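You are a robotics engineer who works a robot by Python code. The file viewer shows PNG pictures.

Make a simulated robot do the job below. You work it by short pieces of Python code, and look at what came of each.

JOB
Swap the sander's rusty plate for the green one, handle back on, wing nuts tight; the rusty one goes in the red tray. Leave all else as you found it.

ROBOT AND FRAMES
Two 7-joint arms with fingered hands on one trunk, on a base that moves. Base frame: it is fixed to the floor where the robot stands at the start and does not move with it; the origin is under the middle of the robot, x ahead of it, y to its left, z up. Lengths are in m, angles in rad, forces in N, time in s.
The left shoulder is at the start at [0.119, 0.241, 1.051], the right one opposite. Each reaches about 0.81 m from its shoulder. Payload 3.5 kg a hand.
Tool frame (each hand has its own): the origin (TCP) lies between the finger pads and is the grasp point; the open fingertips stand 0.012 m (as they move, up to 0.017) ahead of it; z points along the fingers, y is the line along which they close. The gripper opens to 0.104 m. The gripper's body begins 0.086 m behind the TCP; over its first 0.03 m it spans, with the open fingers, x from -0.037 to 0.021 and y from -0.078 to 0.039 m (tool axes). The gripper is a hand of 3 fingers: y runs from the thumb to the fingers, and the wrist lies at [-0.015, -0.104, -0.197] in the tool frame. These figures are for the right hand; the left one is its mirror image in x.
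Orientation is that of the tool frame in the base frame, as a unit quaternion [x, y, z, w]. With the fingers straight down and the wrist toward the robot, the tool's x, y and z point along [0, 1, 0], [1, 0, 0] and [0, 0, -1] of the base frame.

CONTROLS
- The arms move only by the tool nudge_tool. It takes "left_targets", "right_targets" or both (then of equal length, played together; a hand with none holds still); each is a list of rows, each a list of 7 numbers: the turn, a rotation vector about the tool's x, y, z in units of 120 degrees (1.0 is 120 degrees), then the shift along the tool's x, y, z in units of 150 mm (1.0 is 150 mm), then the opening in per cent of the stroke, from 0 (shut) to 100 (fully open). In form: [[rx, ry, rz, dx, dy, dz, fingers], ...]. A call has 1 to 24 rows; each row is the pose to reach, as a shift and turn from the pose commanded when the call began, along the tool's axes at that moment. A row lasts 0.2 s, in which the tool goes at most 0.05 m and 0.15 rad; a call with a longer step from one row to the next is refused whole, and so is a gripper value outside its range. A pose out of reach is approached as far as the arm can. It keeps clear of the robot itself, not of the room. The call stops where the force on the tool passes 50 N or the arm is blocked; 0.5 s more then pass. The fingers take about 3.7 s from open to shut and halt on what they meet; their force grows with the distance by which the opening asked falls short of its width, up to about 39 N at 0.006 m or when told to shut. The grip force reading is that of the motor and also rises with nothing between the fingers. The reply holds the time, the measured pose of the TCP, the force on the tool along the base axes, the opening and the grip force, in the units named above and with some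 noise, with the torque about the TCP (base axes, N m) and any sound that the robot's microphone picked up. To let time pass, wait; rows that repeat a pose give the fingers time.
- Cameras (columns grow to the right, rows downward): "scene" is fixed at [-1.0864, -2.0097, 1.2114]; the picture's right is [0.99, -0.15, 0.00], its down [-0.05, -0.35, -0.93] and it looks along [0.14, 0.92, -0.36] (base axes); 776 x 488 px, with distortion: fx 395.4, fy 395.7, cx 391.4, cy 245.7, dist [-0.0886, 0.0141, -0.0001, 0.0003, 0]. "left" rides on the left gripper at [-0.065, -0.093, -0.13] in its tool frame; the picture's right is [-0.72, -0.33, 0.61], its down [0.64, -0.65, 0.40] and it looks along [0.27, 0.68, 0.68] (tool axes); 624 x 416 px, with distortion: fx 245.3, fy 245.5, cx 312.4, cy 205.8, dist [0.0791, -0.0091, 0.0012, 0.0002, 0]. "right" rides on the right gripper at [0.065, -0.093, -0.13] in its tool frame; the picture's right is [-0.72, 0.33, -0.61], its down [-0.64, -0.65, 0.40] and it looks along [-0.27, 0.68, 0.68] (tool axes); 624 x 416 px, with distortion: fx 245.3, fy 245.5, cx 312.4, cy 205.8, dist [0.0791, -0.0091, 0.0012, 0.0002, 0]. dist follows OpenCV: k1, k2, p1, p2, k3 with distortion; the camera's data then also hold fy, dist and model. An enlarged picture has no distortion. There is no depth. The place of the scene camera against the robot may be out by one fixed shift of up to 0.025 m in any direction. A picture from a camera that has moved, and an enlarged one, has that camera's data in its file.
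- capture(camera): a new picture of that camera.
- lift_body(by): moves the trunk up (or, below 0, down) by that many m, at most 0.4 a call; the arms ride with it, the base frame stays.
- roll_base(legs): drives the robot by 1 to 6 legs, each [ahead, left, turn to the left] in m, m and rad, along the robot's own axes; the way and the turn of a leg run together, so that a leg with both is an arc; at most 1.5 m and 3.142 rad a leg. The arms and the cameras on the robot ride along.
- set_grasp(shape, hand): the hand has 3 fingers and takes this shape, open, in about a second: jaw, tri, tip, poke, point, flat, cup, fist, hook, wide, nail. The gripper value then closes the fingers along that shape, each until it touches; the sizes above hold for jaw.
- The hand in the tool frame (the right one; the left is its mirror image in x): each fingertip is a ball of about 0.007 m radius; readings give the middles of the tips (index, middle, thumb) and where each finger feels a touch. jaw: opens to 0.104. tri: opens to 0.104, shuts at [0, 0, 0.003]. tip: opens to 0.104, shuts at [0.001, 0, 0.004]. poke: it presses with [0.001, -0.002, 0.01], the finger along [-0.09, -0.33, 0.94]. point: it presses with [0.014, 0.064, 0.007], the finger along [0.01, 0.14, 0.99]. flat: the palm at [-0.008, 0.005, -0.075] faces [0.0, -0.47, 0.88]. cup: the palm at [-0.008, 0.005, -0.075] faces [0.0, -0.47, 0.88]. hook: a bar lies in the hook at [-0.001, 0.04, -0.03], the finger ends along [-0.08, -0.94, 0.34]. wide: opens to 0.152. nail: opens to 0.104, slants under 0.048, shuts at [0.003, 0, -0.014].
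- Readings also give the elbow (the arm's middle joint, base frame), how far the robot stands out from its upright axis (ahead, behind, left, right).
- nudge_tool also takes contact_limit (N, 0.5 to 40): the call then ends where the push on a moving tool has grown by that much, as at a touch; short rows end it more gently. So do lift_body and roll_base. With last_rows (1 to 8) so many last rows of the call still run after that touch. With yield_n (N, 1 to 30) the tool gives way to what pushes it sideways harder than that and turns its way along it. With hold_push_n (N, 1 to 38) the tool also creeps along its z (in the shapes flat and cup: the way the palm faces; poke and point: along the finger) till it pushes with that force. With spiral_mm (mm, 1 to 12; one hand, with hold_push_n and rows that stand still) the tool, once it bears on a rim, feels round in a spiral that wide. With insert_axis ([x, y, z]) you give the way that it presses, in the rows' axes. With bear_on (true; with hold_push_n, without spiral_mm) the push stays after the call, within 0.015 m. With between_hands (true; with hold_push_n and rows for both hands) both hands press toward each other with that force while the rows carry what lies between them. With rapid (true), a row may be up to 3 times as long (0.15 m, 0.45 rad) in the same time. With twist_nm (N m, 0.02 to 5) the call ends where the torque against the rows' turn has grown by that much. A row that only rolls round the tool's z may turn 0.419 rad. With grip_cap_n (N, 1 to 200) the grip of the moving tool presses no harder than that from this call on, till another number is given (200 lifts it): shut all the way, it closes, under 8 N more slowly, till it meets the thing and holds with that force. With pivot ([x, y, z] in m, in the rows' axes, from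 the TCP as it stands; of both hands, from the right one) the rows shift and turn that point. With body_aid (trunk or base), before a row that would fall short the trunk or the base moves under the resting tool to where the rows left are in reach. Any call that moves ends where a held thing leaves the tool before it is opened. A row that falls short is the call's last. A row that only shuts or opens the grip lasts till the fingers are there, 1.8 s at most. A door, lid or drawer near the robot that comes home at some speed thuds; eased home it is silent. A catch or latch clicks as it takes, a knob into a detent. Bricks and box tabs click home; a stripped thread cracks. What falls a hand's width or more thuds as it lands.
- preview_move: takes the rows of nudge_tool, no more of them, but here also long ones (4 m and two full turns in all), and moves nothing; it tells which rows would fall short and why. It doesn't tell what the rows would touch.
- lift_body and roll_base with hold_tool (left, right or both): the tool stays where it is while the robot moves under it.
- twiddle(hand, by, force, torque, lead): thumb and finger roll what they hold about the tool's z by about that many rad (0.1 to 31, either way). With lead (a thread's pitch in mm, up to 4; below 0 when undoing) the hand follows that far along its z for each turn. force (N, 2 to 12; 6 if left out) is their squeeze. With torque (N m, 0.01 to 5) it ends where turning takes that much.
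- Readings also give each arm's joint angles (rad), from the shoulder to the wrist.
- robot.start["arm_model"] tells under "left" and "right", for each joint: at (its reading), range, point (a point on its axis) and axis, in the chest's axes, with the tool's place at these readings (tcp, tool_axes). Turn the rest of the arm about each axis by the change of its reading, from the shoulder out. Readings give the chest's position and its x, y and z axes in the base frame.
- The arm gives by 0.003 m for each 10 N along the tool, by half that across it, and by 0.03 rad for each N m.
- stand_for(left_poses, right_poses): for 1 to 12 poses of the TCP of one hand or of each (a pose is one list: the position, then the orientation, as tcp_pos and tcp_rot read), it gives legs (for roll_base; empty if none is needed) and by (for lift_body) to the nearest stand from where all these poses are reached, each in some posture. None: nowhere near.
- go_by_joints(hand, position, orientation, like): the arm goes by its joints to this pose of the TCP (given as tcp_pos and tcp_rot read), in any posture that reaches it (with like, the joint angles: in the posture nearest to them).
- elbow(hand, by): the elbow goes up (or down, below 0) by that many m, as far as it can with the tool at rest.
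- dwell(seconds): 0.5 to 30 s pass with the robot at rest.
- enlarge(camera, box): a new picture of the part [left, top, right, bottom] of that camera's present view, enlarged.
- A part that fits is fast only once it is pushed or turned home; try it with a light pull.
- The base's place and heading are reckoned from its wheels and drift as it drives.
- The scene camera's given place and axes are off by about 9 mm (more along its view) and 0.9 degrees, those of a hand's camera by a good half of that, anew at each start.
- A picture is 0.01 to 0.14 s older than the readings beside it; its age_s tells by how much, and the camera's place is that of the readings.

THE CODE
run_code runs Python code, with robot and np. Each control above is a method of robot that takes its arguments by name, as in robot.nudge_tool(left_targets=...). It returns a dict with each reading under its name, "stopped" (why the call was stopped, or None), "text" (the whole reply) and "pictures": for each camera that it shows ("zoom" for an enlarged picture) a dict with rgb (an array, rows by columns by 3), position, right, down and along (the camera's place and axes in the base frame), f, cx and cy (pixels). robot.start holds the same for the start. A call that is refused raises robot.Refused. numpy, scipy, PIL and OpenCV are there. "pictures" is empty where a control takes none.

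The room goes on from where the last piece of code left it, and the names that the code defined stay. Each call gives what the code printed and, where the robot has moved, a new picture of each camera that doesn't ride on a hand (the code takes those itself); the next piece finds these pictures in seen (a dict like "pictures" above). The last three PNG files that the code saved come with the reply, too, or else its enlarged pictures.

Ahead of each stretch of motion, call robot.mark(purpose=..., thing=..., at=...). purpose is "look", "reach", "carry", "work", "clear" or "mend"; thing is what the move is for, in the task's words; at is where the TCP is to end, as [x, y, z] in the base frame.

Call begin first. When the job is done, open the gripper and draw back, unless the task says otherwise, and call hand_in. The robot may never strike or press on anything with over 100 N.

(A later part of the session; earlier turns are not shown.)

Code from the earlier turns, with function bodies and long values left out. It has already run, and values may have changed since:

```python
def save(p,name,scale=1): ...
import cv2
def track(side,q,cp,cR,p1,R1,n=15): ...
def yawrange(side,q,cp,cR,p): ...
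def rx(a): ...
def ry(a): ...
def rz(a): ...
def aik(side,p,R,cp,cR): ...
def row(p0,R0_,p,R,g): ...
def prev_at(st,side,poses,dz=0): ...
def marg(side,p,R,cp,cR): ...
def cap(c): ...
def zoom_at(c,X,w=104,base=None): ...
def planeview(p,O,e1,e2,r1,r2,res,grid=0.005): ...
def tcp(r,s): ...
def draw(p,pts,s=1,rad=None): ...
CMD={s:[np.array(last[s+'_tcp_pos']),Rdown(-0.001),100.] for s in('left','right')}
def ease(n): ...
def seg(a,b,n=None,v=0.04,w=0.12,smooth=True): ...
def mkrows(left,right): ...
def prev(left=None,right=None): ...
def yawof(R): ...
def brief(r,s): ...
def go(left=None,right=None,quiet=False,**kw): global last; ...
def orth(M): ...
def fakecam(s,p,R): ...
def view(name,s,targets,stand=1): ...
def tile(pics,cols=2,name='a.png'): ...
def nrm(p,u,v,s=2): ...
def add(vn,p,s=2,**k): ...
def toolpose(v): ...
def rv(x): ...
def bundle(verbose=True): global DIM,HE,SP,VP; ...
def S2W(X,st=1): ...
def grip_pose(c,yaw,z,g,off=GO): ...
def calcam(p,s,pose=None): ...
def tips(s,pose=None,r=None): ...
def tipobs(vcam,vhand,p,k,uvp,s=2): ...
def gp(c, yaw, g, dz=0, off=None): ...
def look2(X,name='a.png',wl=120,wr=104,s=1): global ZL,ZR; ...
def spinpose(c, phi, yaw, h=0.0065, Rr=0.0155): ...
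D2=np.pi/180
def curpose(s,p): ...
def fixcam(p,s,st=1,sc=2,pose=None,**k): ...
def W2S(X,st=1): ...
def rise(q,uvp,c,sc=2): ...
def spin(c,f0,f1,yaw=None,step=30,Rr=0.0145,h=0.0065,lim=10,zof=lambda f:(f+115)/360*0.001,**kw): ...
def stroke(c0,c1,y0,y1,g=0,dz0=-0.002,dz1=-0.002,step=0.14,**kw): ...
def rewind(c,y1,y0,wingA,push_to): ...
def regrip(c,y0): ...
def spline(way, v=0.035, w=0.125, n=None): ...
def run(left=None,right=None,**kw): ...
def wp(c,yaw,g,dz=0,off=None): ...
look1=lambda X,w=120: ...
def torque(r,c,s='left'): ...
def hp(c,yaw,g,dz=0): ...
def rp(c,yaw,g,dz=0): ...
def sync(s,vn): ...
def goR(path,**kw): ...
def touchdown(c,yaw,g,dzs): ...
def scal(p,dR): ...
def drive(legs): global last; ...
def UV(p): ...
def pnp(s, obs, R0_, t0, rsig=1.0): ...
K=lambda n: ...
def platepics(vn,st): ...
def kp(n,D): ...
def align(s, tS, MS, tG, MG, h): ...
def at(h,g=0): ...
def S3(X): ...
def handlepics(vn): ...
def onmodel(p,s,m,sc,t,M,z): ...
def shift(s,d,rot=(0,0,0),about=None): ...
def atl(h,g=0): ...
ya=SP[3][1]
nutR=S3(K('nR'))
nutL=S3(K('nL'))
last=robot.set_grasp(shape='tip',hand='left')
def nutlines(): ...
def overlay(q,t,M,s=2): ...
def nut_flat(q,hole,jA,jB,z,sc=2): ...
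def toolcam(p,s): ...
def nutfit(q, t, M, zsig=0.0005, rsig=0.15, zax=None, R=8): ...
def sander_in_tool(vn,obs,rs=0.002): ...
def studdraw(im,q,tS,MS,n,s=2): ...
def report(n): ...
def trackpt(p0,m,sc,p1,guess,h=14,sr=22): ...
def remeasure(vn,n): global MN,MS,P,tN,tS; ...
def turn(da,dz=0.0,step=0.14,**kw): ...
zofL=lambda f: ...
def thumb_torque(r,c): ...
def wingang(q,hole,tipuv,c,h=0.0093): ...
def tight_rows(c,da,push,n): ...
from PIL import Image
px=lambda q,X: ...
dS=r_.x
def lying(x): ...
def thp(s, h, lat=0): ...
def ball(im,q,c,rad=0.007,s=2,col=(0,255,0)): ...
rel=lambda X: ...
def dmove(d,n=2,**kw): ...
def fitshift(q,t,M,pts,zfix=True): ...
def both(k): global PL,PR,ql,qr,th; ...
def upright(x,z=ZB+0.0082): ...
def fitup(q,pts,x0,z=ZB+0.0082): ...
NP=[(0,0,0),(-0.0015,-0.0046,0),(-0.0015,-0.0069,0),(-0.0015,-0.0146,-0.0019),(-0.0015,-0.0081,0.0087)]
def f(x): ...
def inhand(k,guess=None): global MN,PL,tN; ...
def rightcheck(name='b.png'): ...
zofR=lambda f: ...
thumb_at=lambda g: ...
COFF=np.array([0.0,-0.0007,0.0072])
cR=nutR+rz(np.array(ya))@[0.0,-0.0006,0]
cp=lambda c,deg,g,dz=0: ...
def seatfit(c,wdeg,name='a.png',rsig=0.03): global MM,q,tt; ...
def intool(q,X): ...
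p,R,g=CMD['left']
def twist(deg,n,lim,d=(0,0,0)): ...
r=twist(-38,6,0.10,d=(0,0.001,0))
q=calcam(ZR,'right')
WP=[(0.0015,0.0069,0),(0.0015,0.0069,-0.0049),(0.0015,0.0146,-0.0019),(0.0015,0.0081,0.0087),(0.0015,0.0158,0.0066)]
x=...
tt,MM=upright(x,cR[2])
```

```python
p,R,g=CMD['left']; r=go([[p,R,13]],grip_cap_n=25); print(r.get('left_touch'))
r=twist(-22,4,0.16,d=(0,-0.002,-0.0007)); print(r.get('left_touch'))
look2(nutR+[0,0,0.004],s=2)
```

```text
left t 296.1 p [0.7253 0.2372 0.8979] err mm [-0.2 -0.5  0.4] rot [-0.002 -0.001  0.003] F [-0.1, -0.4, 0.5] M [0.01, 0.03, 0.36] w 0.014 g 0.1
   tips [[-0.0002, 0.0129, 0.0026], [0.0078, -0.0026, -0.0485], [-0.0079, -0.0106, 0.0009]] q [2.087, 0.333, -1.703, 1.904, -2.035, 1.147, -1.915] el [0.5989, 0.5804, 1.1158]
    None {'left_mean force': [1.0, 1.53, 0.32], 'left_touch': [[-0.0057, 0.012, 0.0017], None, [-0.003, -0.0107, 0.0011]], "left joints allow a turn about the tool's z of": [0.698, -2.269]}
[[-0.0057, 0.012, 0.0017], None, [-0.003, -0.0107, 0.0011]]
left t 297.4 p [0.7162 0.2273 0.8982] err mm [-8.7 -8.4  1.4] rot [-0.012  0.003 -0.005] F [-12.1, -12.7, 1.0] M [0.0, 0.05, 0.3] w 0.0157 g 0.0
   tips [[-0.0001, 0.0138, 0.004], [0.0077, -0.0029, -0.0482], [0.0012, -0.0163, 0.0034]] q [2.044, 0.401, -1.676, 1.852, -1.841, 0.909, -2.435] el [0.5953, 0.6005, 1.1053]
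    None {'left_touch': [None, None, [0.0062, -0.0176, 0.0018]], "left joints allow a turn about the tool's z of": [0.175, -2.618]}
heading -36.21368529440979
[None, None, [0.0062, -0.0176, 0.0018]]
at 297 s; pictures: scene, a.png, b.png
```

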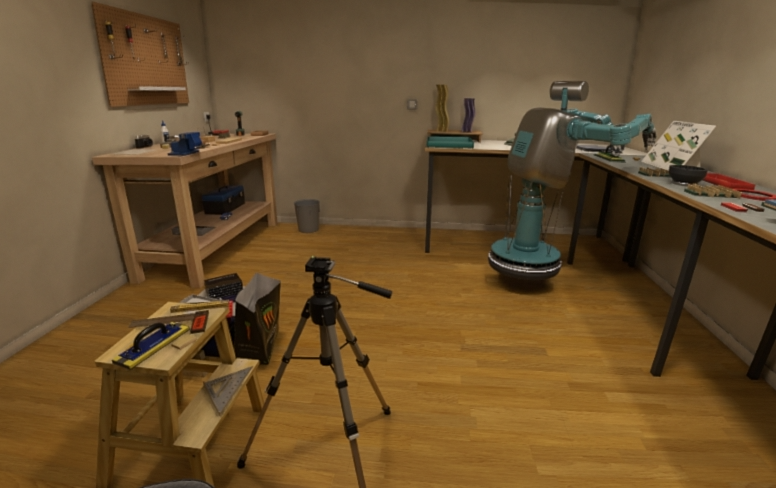

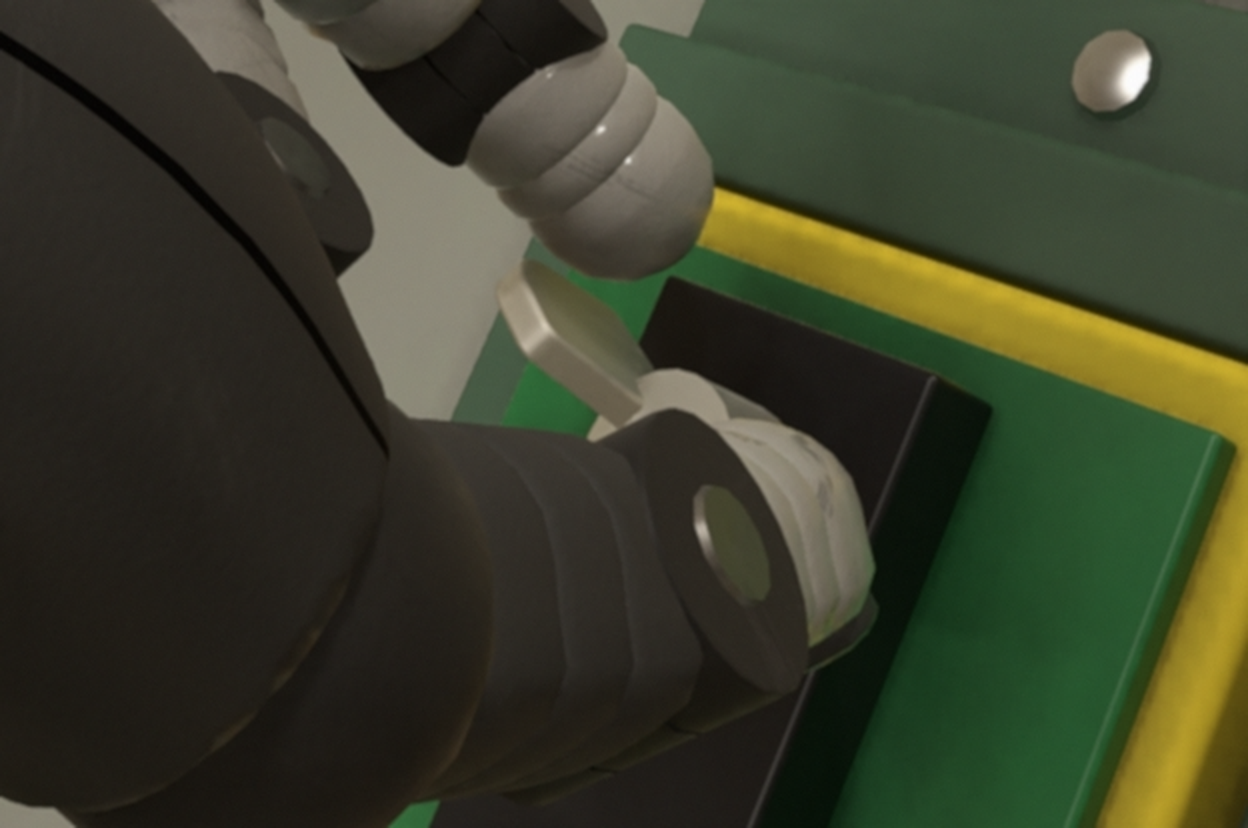

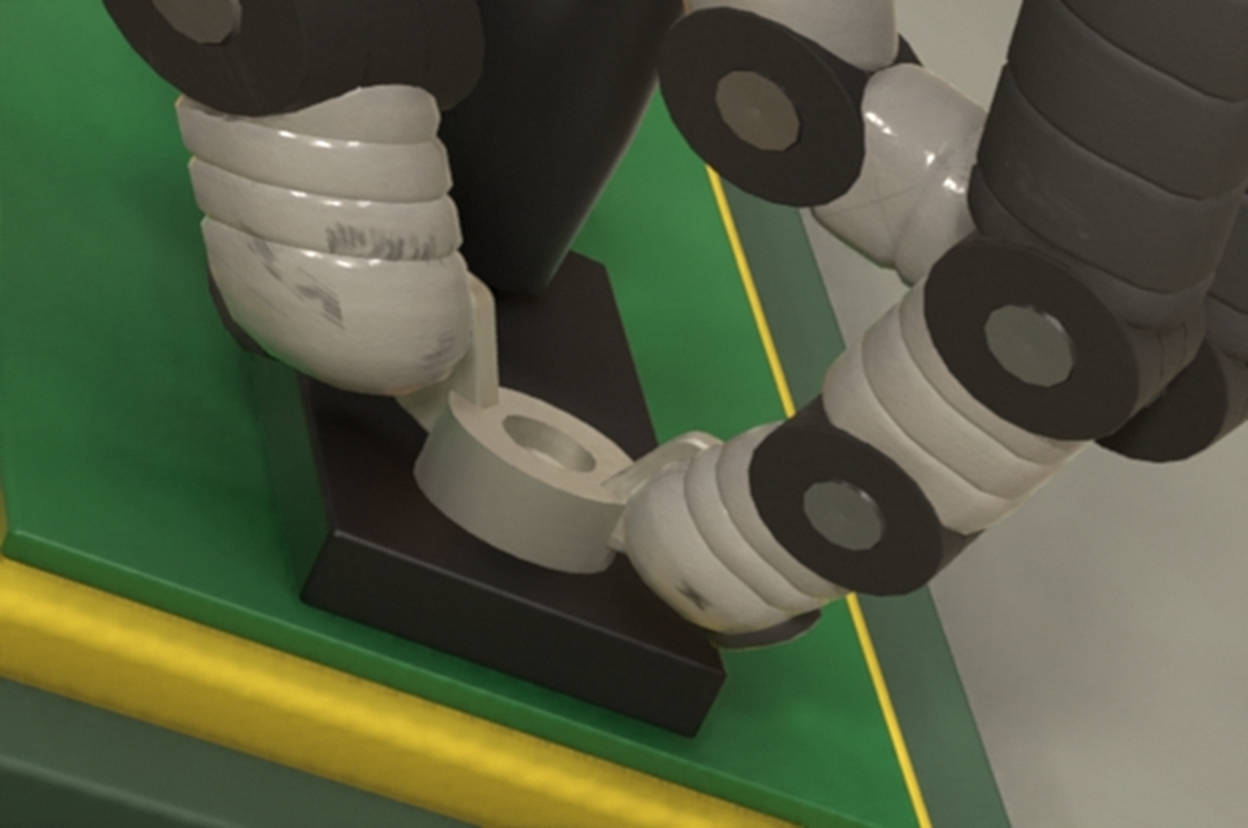

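```python
b0=cap('right')
p,R,g=CMD['left']; d=np.array([-0.0125,-0.012,0.002])
robot.mark(purpose="clear",thing="right wing nut",at=[float(x) for x in p+d])
r=go([[p+d*i/5,R,g] for i in range(1,6)]); print(r.get('left_touch'))
look2(nutR+[0,0,0.004],s=2); b1=cap('right')
im=np.concatenate([np.asarray(x['rgb'])[0:200,0:220] for x in(b0,b1)],1).astype(np.uint8); Image.fromarray(cv2.resize(im,None,fx=3.2,fy=3.2,interpolation=cv2.INTER_CUBIC)).save('c.png')
```

```text
left t 298.9 p [0.7125 0.2236 0.8986] err mm [ 0.1 -0.1 -0.2] rot [-0.002 -0.006 -0.009] F [-1.0, -0.2, -2.5] M [-0.03, 0.01, 0.03] w 0.0124 g 0.0
   tips [[-0.0001, 0.0138, 0.004], [0.0077, -0.0029, -0.0482], [0.0072, -0.0164, 0.0037]] q [2.051, 0.382, -1.674, 1.866, -1.864, 0.929, -2.4] el [0.5963, 0.5987, 1.1074]
    None {'left_touch': [None, None, [0.0131, -0.0185, 0.004]], "left joints allow a turn about the tool's z of": [0.349, -2.618]}
[None, None, [0.0131, -0.0185, 0.004]]
at 299 s; pictures: scene, a.png, b.png, c.png
```

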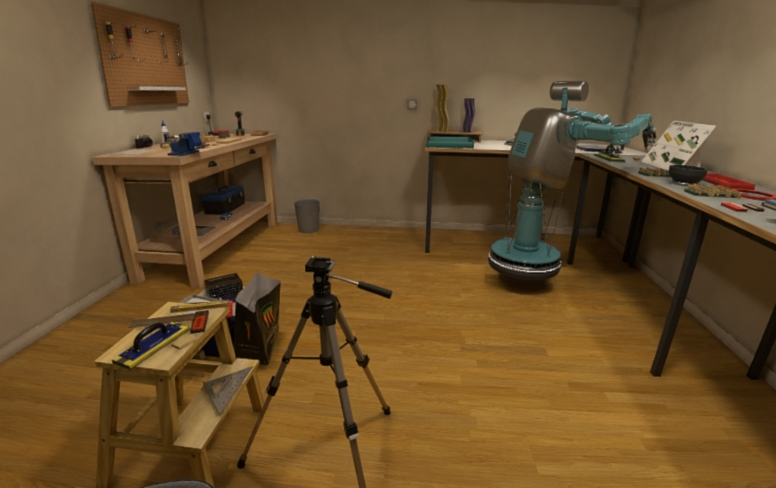

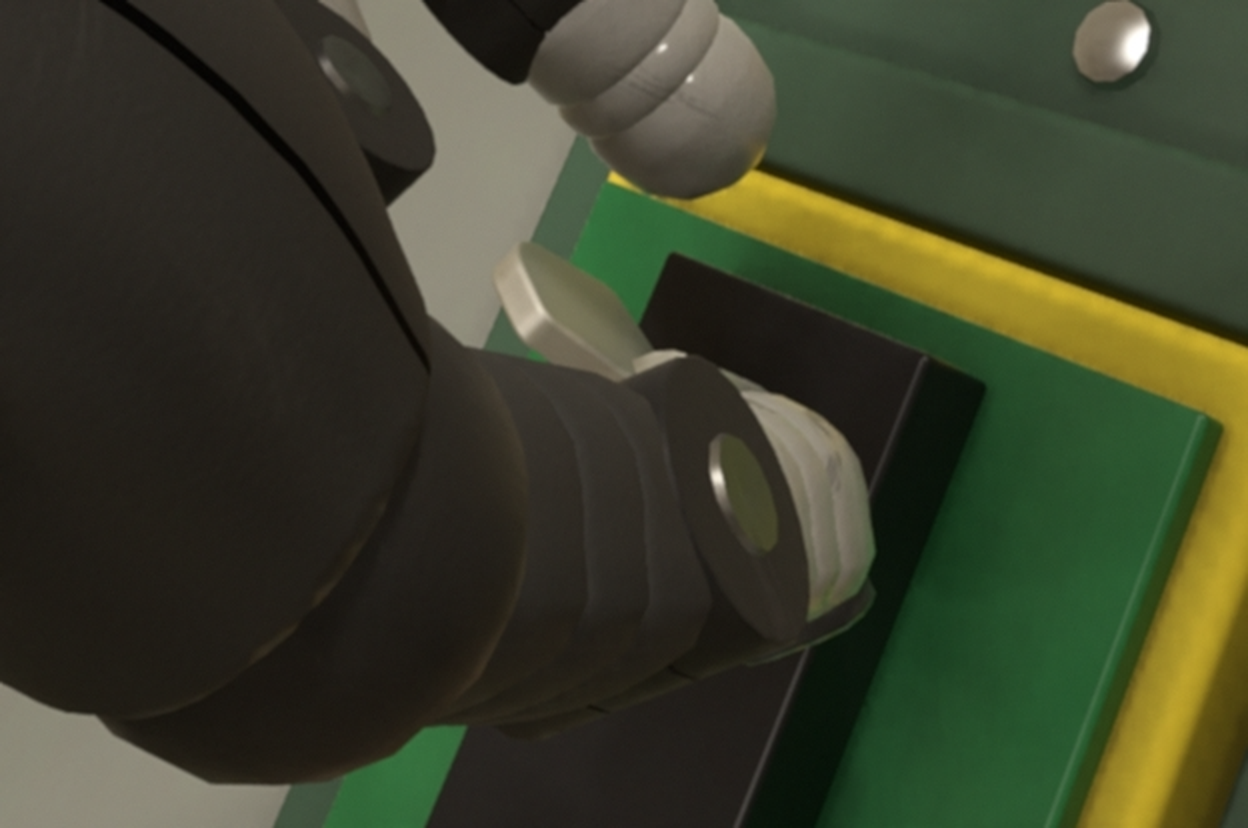

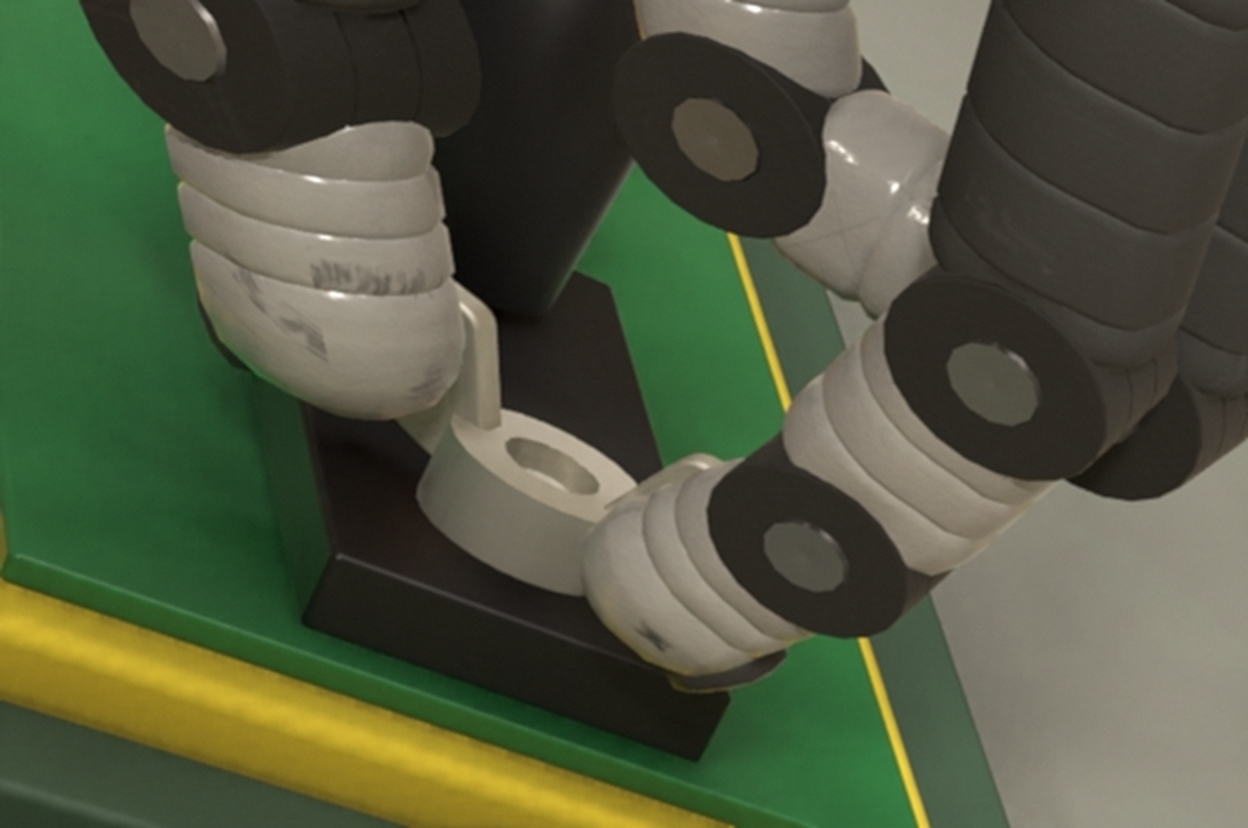

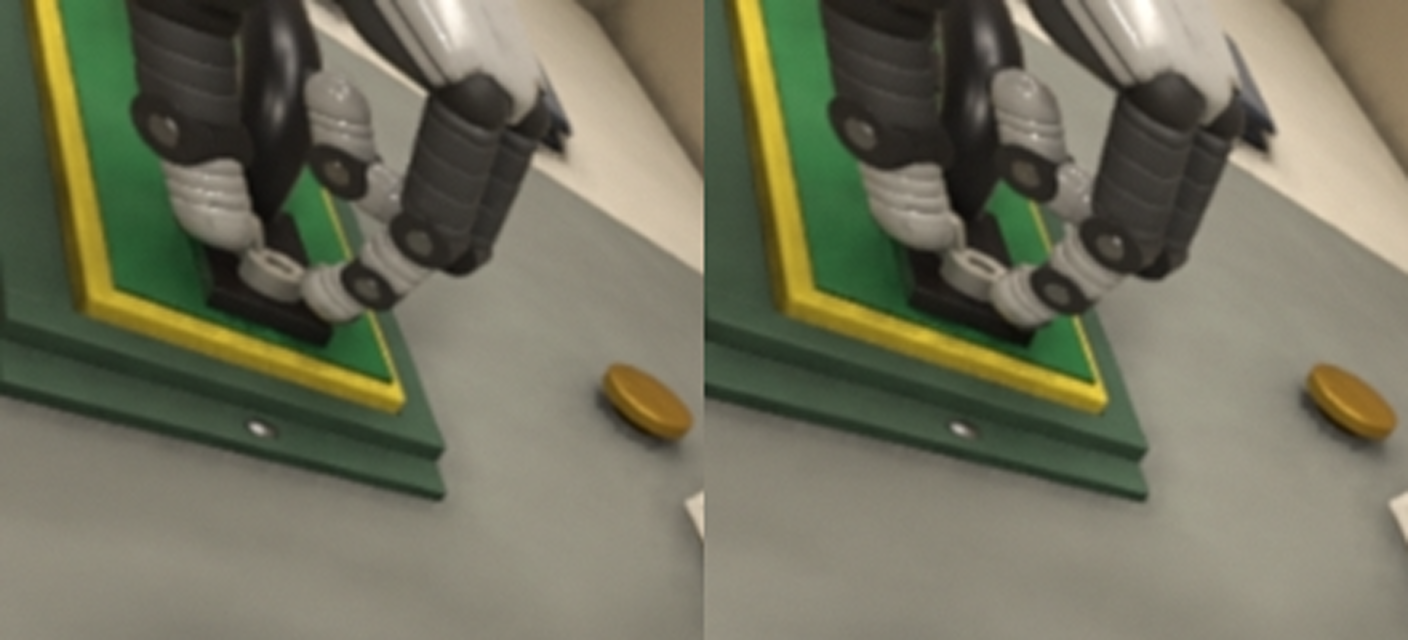

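```python
c=CMD['left']; cL=nutL+rz(np.array(ya))@[0.0003,0.0008,0]
w1=[c[0]+[-0.005,-0.005,0.012],c[1],13]
w2=cp(S3([-0.022,-0.095,0.065]),-22,13); w3=cp(S3([-0.02,-0.03,0.092]),15,13); w4=cp(S3([-0.008,0.065,0.088]),65,13)
w5=cp(S3([0,0.102,0.055]),92,13); w6=cp(cL,98,13,0.010)
path=spline([c,w1,w2,w3,w4,w5,w6],v=0.025,w=0.14); print(len(path),[np.round(W2S(p[0],3),3).tolist() for p in path])
prev(path[::2]+[w6,cp(cL,98,13),cp(cL,50,13),cp(cL,5,13)])
robot.mark(purpose="reach",thing="left wing nut (grip both wings)",at=[float(x) for x in cp(cL,98,13)[0]])
r=run(path)
z=look1(cL+[0,0,0.003]); q=calcam(z,'left'); save(z,'a.png',2); save(zoom_at('right',nutR),'b.png',2); save(cap('left'),'c.png',2)
```

```text
22 [[-0.01, -0.116, 0.036], [-0.013, -0.114, 0.048], [-0.018, -0.106, 0.061], [-0.022, -0.095, 0.072], [-0.024, -0.085, 0.08], [-0.024, -0.073, 0.087], [-0.023, -0.06, 0.093], [-0.021, -0.046, 0.097], [-0.02, -0.032, 0.099], [-0.019, -0.016, 0.099], [-0.017, -0.0, 0.099], [-0.015, 0.017, 0.098], [-0.013, 0.033, 0.098], [-0.011, 0.048, 0.097], [-0.009, 0.061, 0.096], [-0.006, 0.073, 0.093], [-0.004, 0.086, 0.087], [-0.002, 0.096, 0.078], [-0.0, 0.101, 0.069], [0.0, 0.102, 0.059], [0.0, 0.101, 0.046], [0.0, 0.098, 0.034]]
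every row is in reach
left fingertips at the last pose, as now bent (base frame): [[0.79, 0.419, 0.893], [0.771, 0.431, 0.943], [0.761, 0.432, 0.892]]
left t 303.7 p [0.7762 0.4221 0.9072] err mm [ 1.7 -0.6  1.6] rot [-0.002  0.002 -0.006] F [-0.1, -0.1, 0.0] M [0.01, -0.03, 0.0] w 0.0129 g 0.1
   tips [[-0.0001, 0.0138, 0.004], [0.0077, -0.0029, -0.0482], [0.0, -0.0148, 0.0023]] q [2.283, 0.155, -2.061, 1.395, -1.47, 1.845, -0.641] el [0.5904, 0.5358, 1.1677]
    None {"left joints allow a turn about the tool's z of": [2.269, -1.047]}
at 304 s; pictures: scene, a.png, b.png, c.png
```

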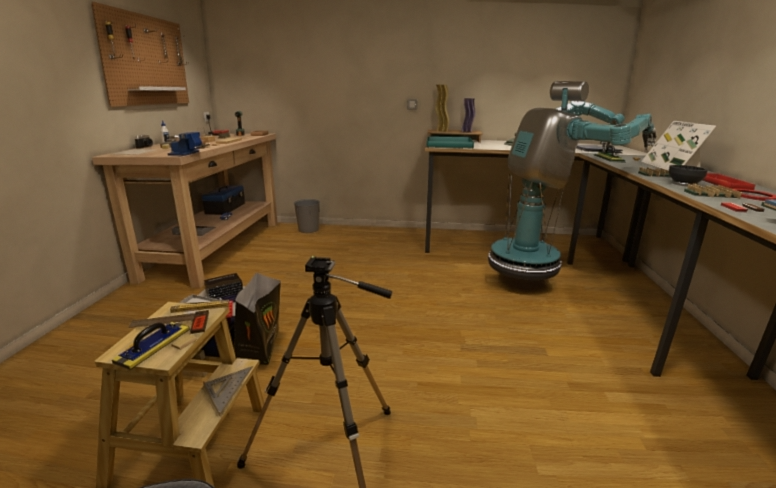

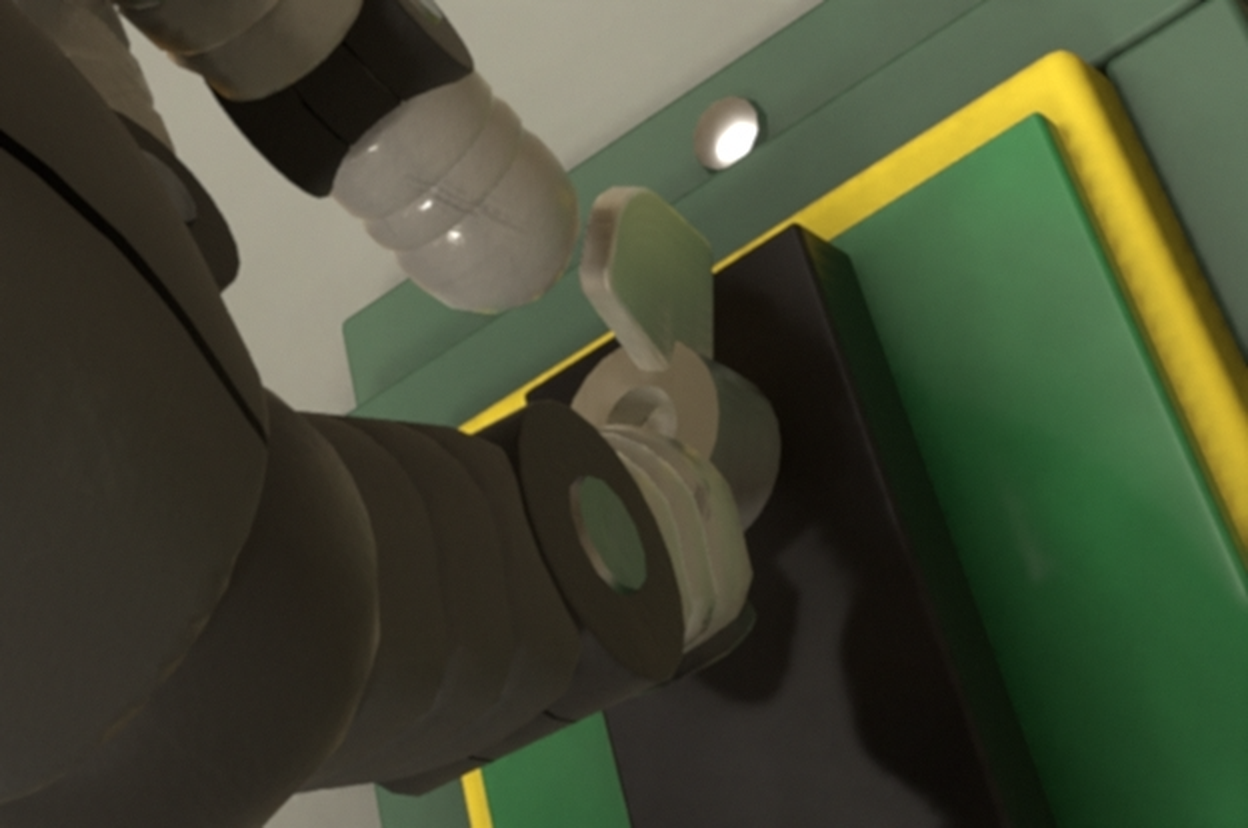

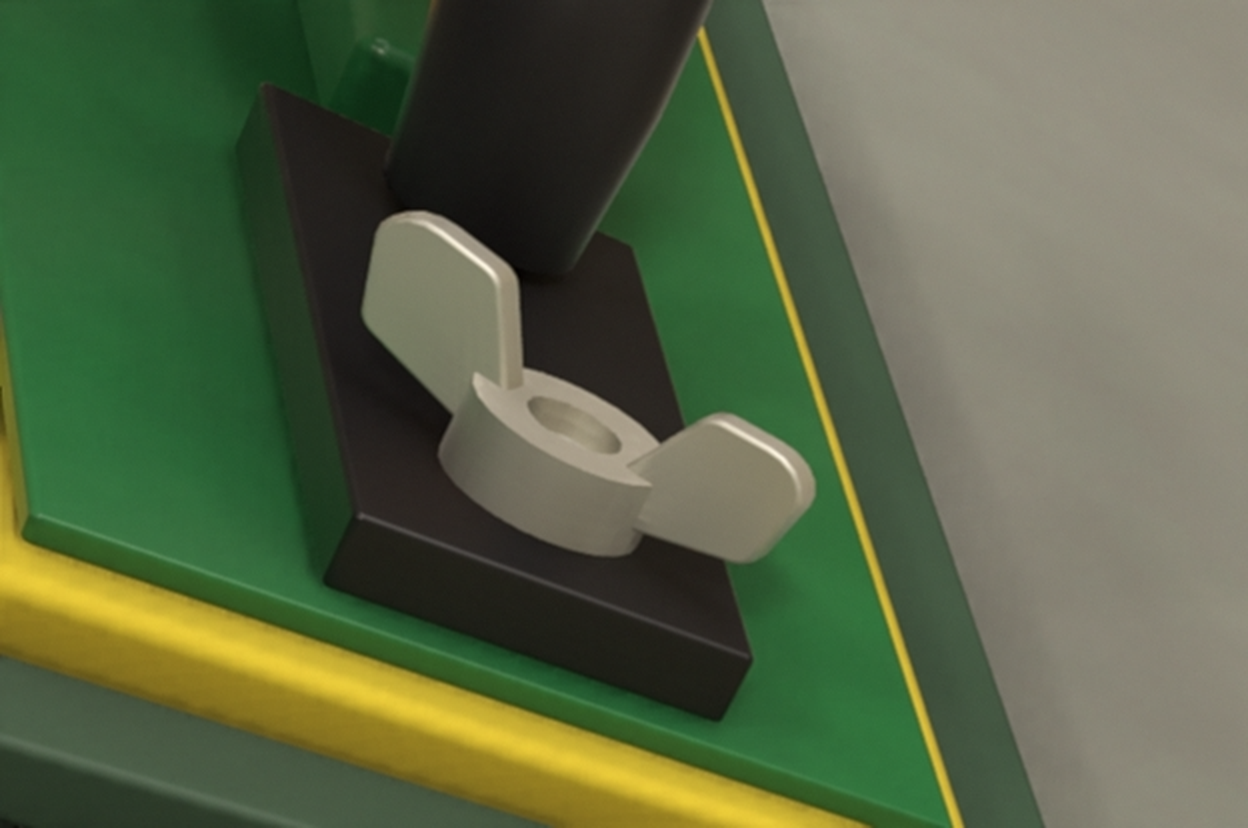

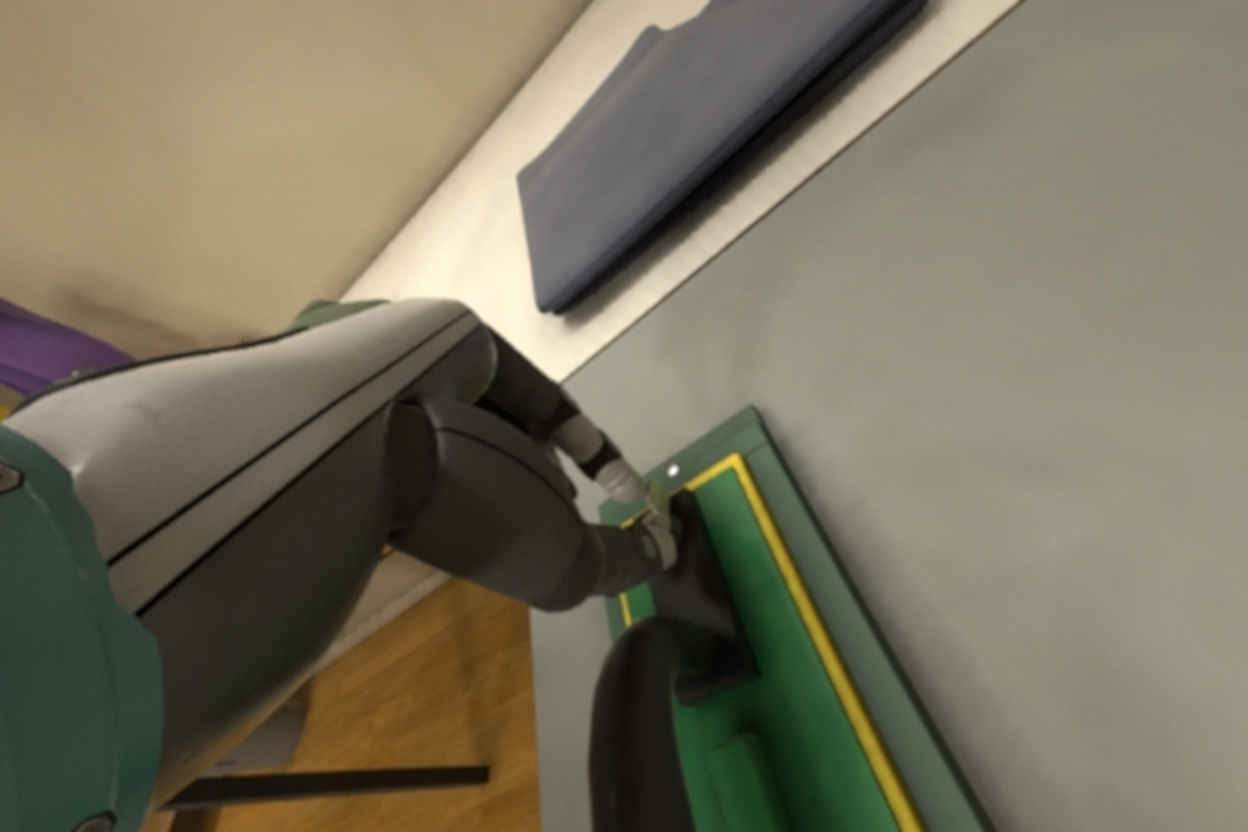

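```python
x=fitup(q,list(zip(NP[1:],[(668,368),(678,341),(712,248),(608,283)])),[0,0.098,233*D2],z=cL[2]); tt,MM=upright(x,cL[2])
COFF=np.array([0.0,0.0,0.0072])
nt,pt,Rt=intool(q,tt); D=tt-(pt+Rt@COFF); print(nt,'move',D*1000)
if np.linalg.norm(D[:2])<0.003:
    p,R,g=CMD['left']; dR=max(0,(np.degrees(x[2])-180)+46-98)*D2
    r=go([[p+np.r_[D[:2]*min(1,2*s),D[2]*s],rz(np.array(dR*min(1,2*s)))@R,13] for s in(0.33,0.66,1)],contact_limit=4); print(r.get('left_touch'))
    if not r['stopped']:
        robot.mark(purpose="work",thing="left wing nut (tighten)",at=[float(x) for x in CMD['left'][0]])
        CMD['left'][2]=8
        r=twist(-48,7,0.26); print(r.get('left_touch'))
    z=look1(cL+[0,0,0.003]); q=calcam(z,'left'); save(z,'a.png',2); save(cap('right'),'b.png',2)
```

```text
[0.0014 0.0991 4.1413] 237.27718228644432 [ 1.2  1.1 -2.2 -2.2  0.2 -0.1  0.8  1.2]
[0.0011 0.0007 0.0178] move [ -0.9727   1.4884 -10.5481]
left t 304.7 p [0.7737 0.4239 0.8948] err mm [ 0.2 -0.2 -0.3] rot [-0.002 -0.001 -0.01 ] F [-0.1, 0.3, 0.2] M [-0.02, 0.01, -0.05] w 0.013 g 0.0
   tips [[-0.0001, 0.0138, 0.004], [0.0077, -0.0029, -0.0482], [0.0, -0.0148, 0.0023]] q [2.25, 0.141, -2.07, 1.349, -1.445, 1.862, -0.579] el [0.5957, 0.5283, 1.1577]
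    None {'left_touch': [None, None, [0.0011, -0.0077, 0.0059]], "left joints allow a turn about the tool's z of": [2.269, -1.047]}
[None, None, [0.0011, -0.0077, 0.0059]]
left t 307.7 p [0.7718 0.4252 0.8966] err mm [-1.4  0.9  1.5] rot [-0.002  0.002  0.007] F [-5.9, 4.5, 3.2] M [-0.17, 0.11, 0.24] w 0.01 g 14.6
   tips [[-0.0016, 0.0105, 0.0027], [0.0075, -0.0019, -0.0587], [-0.0075, -0.0058, 0.0012]] q [2.358, 0.396, -2.082, 1.852, -1.817, 1.51, -1.028] el [0.5687, 0.6031, 1.1795]
    None {'left_touch': [[-0.0048, 0.0106, 0.0016], None, [-0.0043, -0.0067, 0.0089]], "left joints allow a turn about the tool's z of": [1.396, -4.538]}
heading 55.65952058810647
[[-0.0048, 0.0106, 0.0016], None, [-0.0043, -0.0067, 0.0089]]
at 308 s; pictures: scene, a.png, b.png
```

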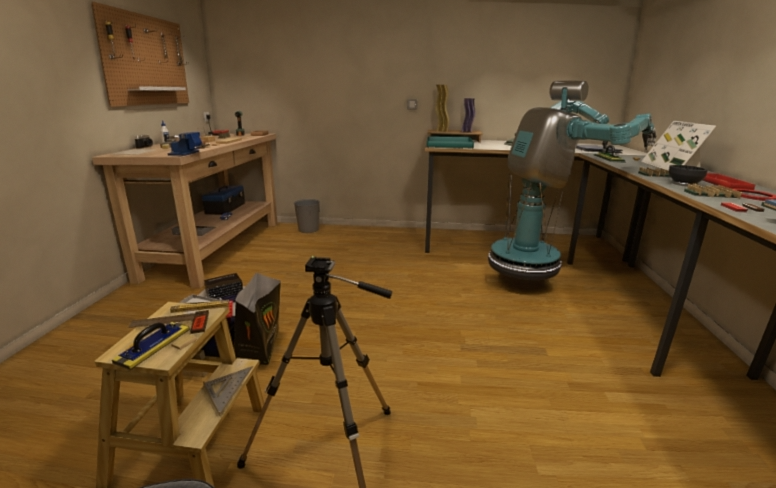

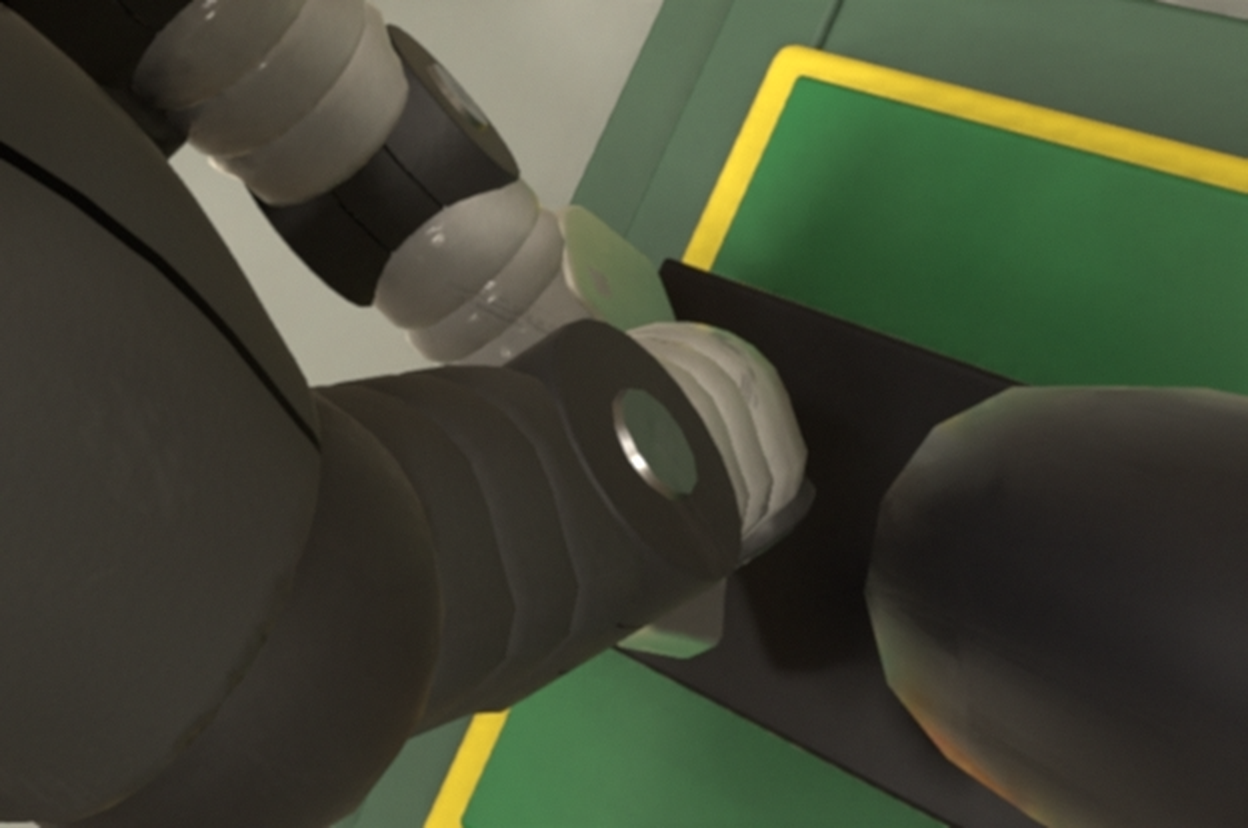

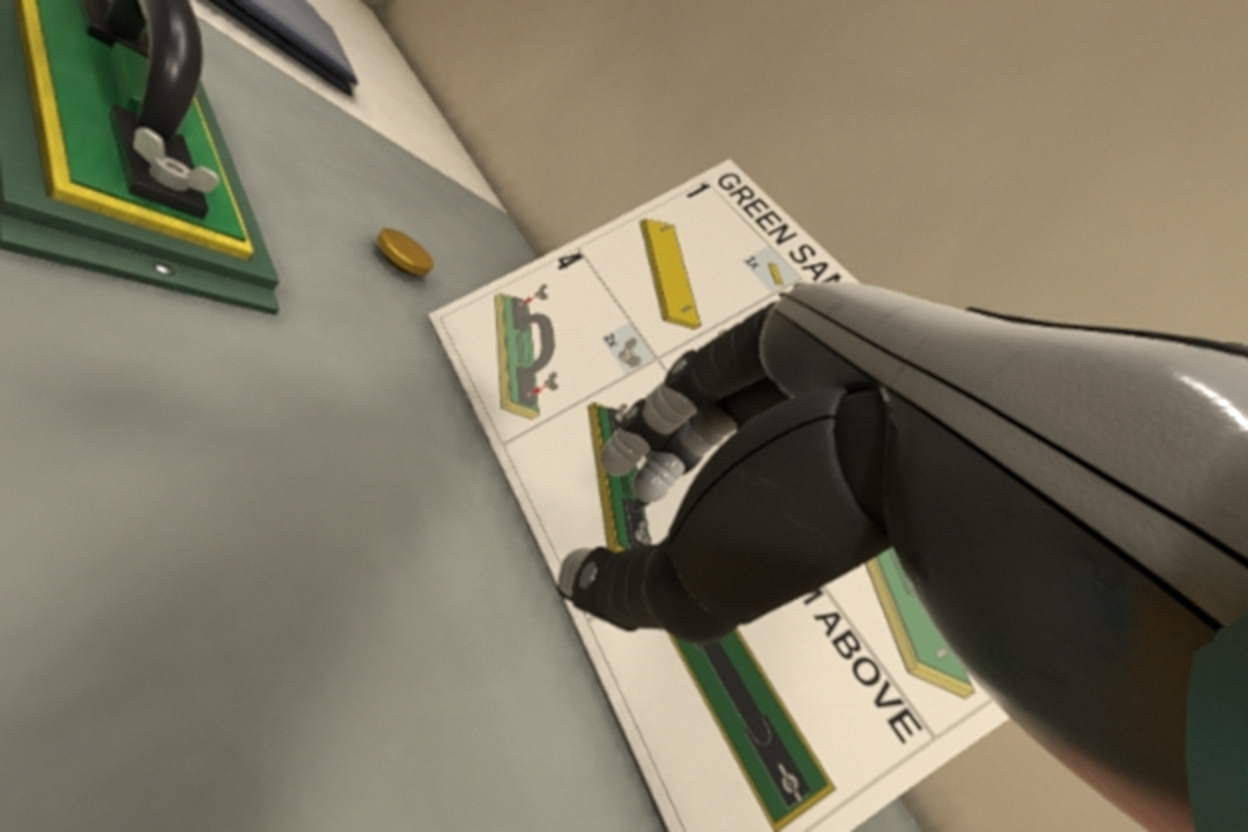

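```python
x=fitup(q,[((-0.0015,-0.0146,-0.0019),(660,274)),((-0.0015,-0.0081,0.0087),(572,285)),((-0.0015,0.0146,-0.0019),(722,638))],[0,0.098,225*D2],z=cL[2])
r=twist(-30,6,0.14,d=(-0.0008,0.0003,0)); print(r.get('left_touch'))
z=look1(cL+[0,0,0.003]); q=calcam(z,'left'); save(z,'a.png',2); save(cap('right'),'b.png',2)
```

```text
[0.0013 0.0969 3.8756] 222.05482513085192 [-6.2 -7.8  5.3  5.2  0.4  2. ]
left t 309.8 p [0.7724 0.4286 0.8969] err mm [-0.   3.6  1.8] rot [-0.001  0.002  0.008] F [-2.1, 6.1, 3.3] M [-0.05, 0.14, 0.35] w 0.01 g 12.6
   tips [[-0.0011, 0.0089, 0.0024], [0.0075, -0.0019, -0.0587], [-0.0125, -0.0053, 0.0008]] q [2.409, 0.6, -2.115, 2.018, -1.988, 1.199, -1.442] el [0.5448, 0.6613, 1.1753]
    None {'left_touch': [[-0.0051, 0.0116, 0.0013], None, [-0.0069, -0.0082, 0.0036]], "left joints allow a turn about the tool's z of": [0.873, -5.061]}
heading 25.74461626527878
[[-0.0051, 0.0116, 0.0013], None, [-0.0069, -0.0082, 0.0036]]
at 310 s; pictures: scene, a.png, b.png
```

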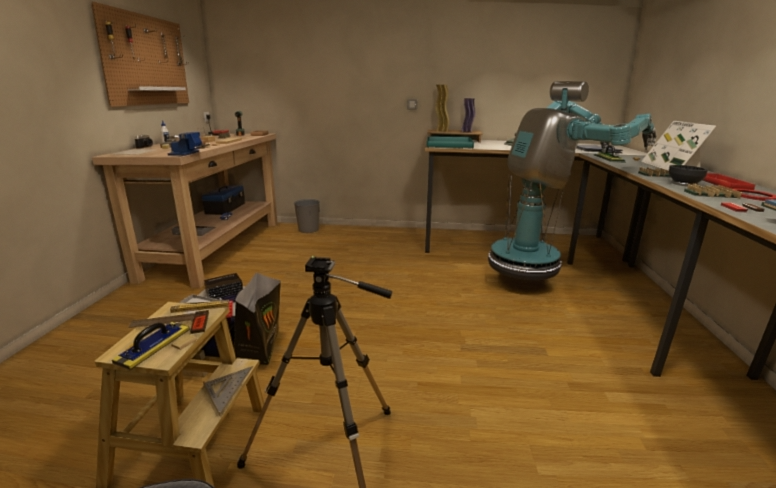

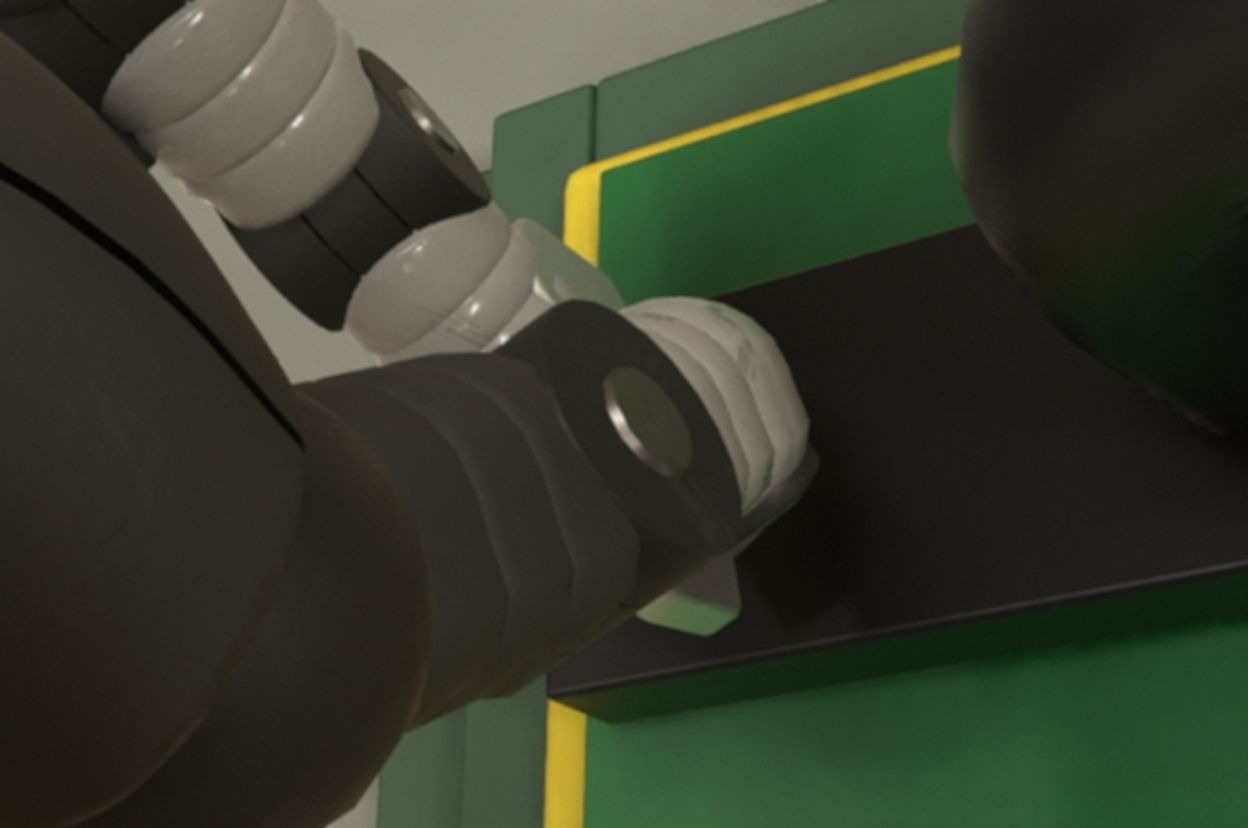

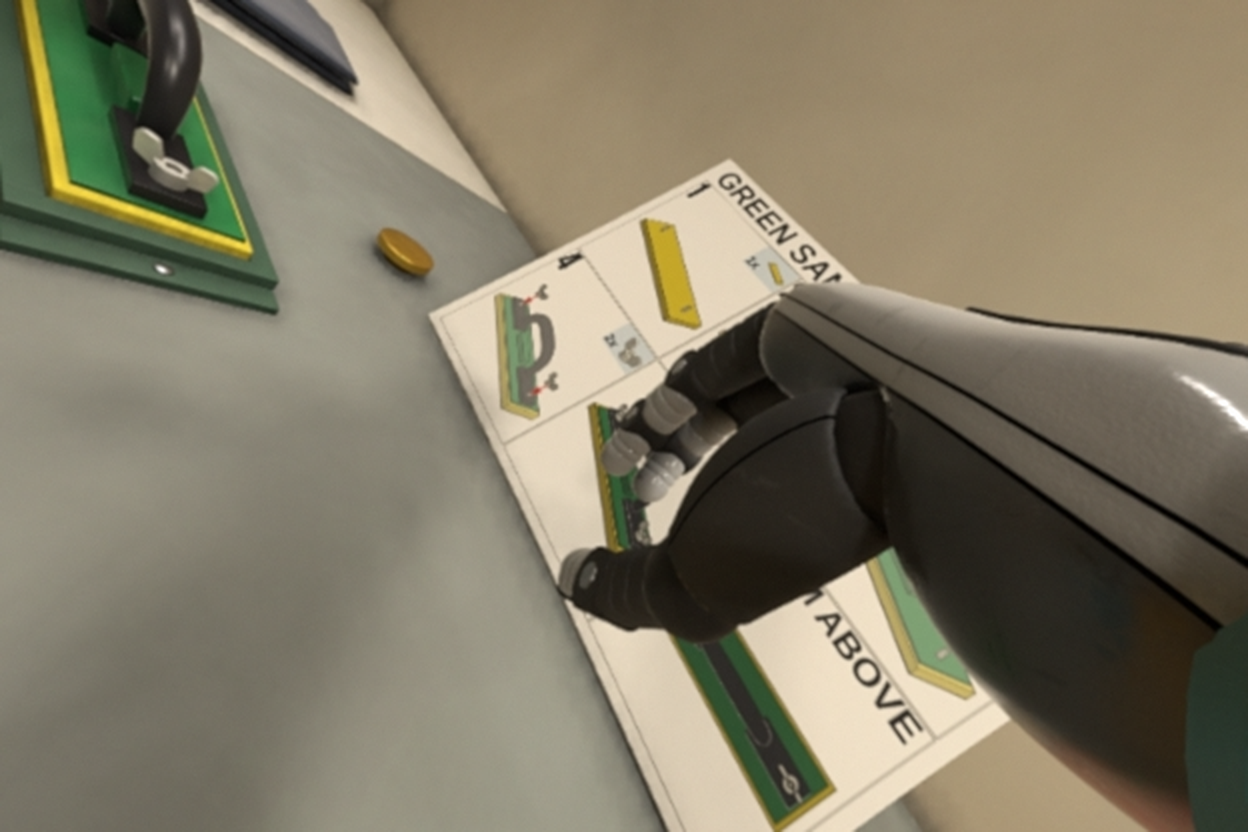

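```python
x=fitup(q,[((-0.0015,-0.0146,-0.0019),(612,281)),((-0.0015,-0.0081,0.0087),(552,298)),((-0.0015,0.0146,-0.0019),(741,613))],[0,0.098,205*D2],z=cL[2])
A=CMD['left'][0]+CMD['left'][1]@COFF; rows=[]
for i,(a,g,dz) in enumerate(((8,11,0.0005),(16,13,0.001),(24,14,0.0015),(32,15,0.002),(40,16,0.0025),(48,18,0.004),(54,20,0.010),(56,23,0.022),(54,27,0.036))):
    p,R,_=shift('left',[0,0.001*min(1,i/4),dz],(0,0,a*D2),A); rows.append([p,R,g])
robot.mark(purpose="clear",thing="left wing nut",at=[float(x) for x in rows[-1][0]])
r=go(rows); print(r.get('left_touch'))
z=look1(cL+[0,0,0.003]); q=calcam(z,'left'); save(z,'a.png',2); save(cap('right'),'b.png',2)
print(robot.start['left_tcp_pos'],robot.start['right_tcp_pos'],robot.start['left_tcp_rot'])
```

```text
[0.0009 0.0968 3.5381] 202.71668182909872 [ 0.8 -0.5 -3.2 -2.2  1.9  2.3]
left t 312.3 p [0.7738 0.4253 0.9309] err mm [ 0.9 -0.4 -0.2] rot [-0.001 -0.004 -0.005] F [-0.1, 1.4, 0.8] M [0.02, -0.01, 0.01] w 0.028 g 0.0
   tips [[0.0004, 0.0211, 0.0048], [0.0093, -0.0037, -0.0469], [0.0001, -0.0215, 0.003]] q [2.384, 0.264, -2.046, 1.609, -1.581, 1.738, -0.845] el [0.5771, 0.5665, 1.1886]
    None {"left joints allow a turn about the tool's z of": [1.92, -1.396]}
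None
[0.3556, 0.3946, 1.0852] [0.4882, 0.0391, 1.0798] [0.707, 0.707, 0.0, 0.001]
at 312 s; pictures: scene, a.png, b.png
```

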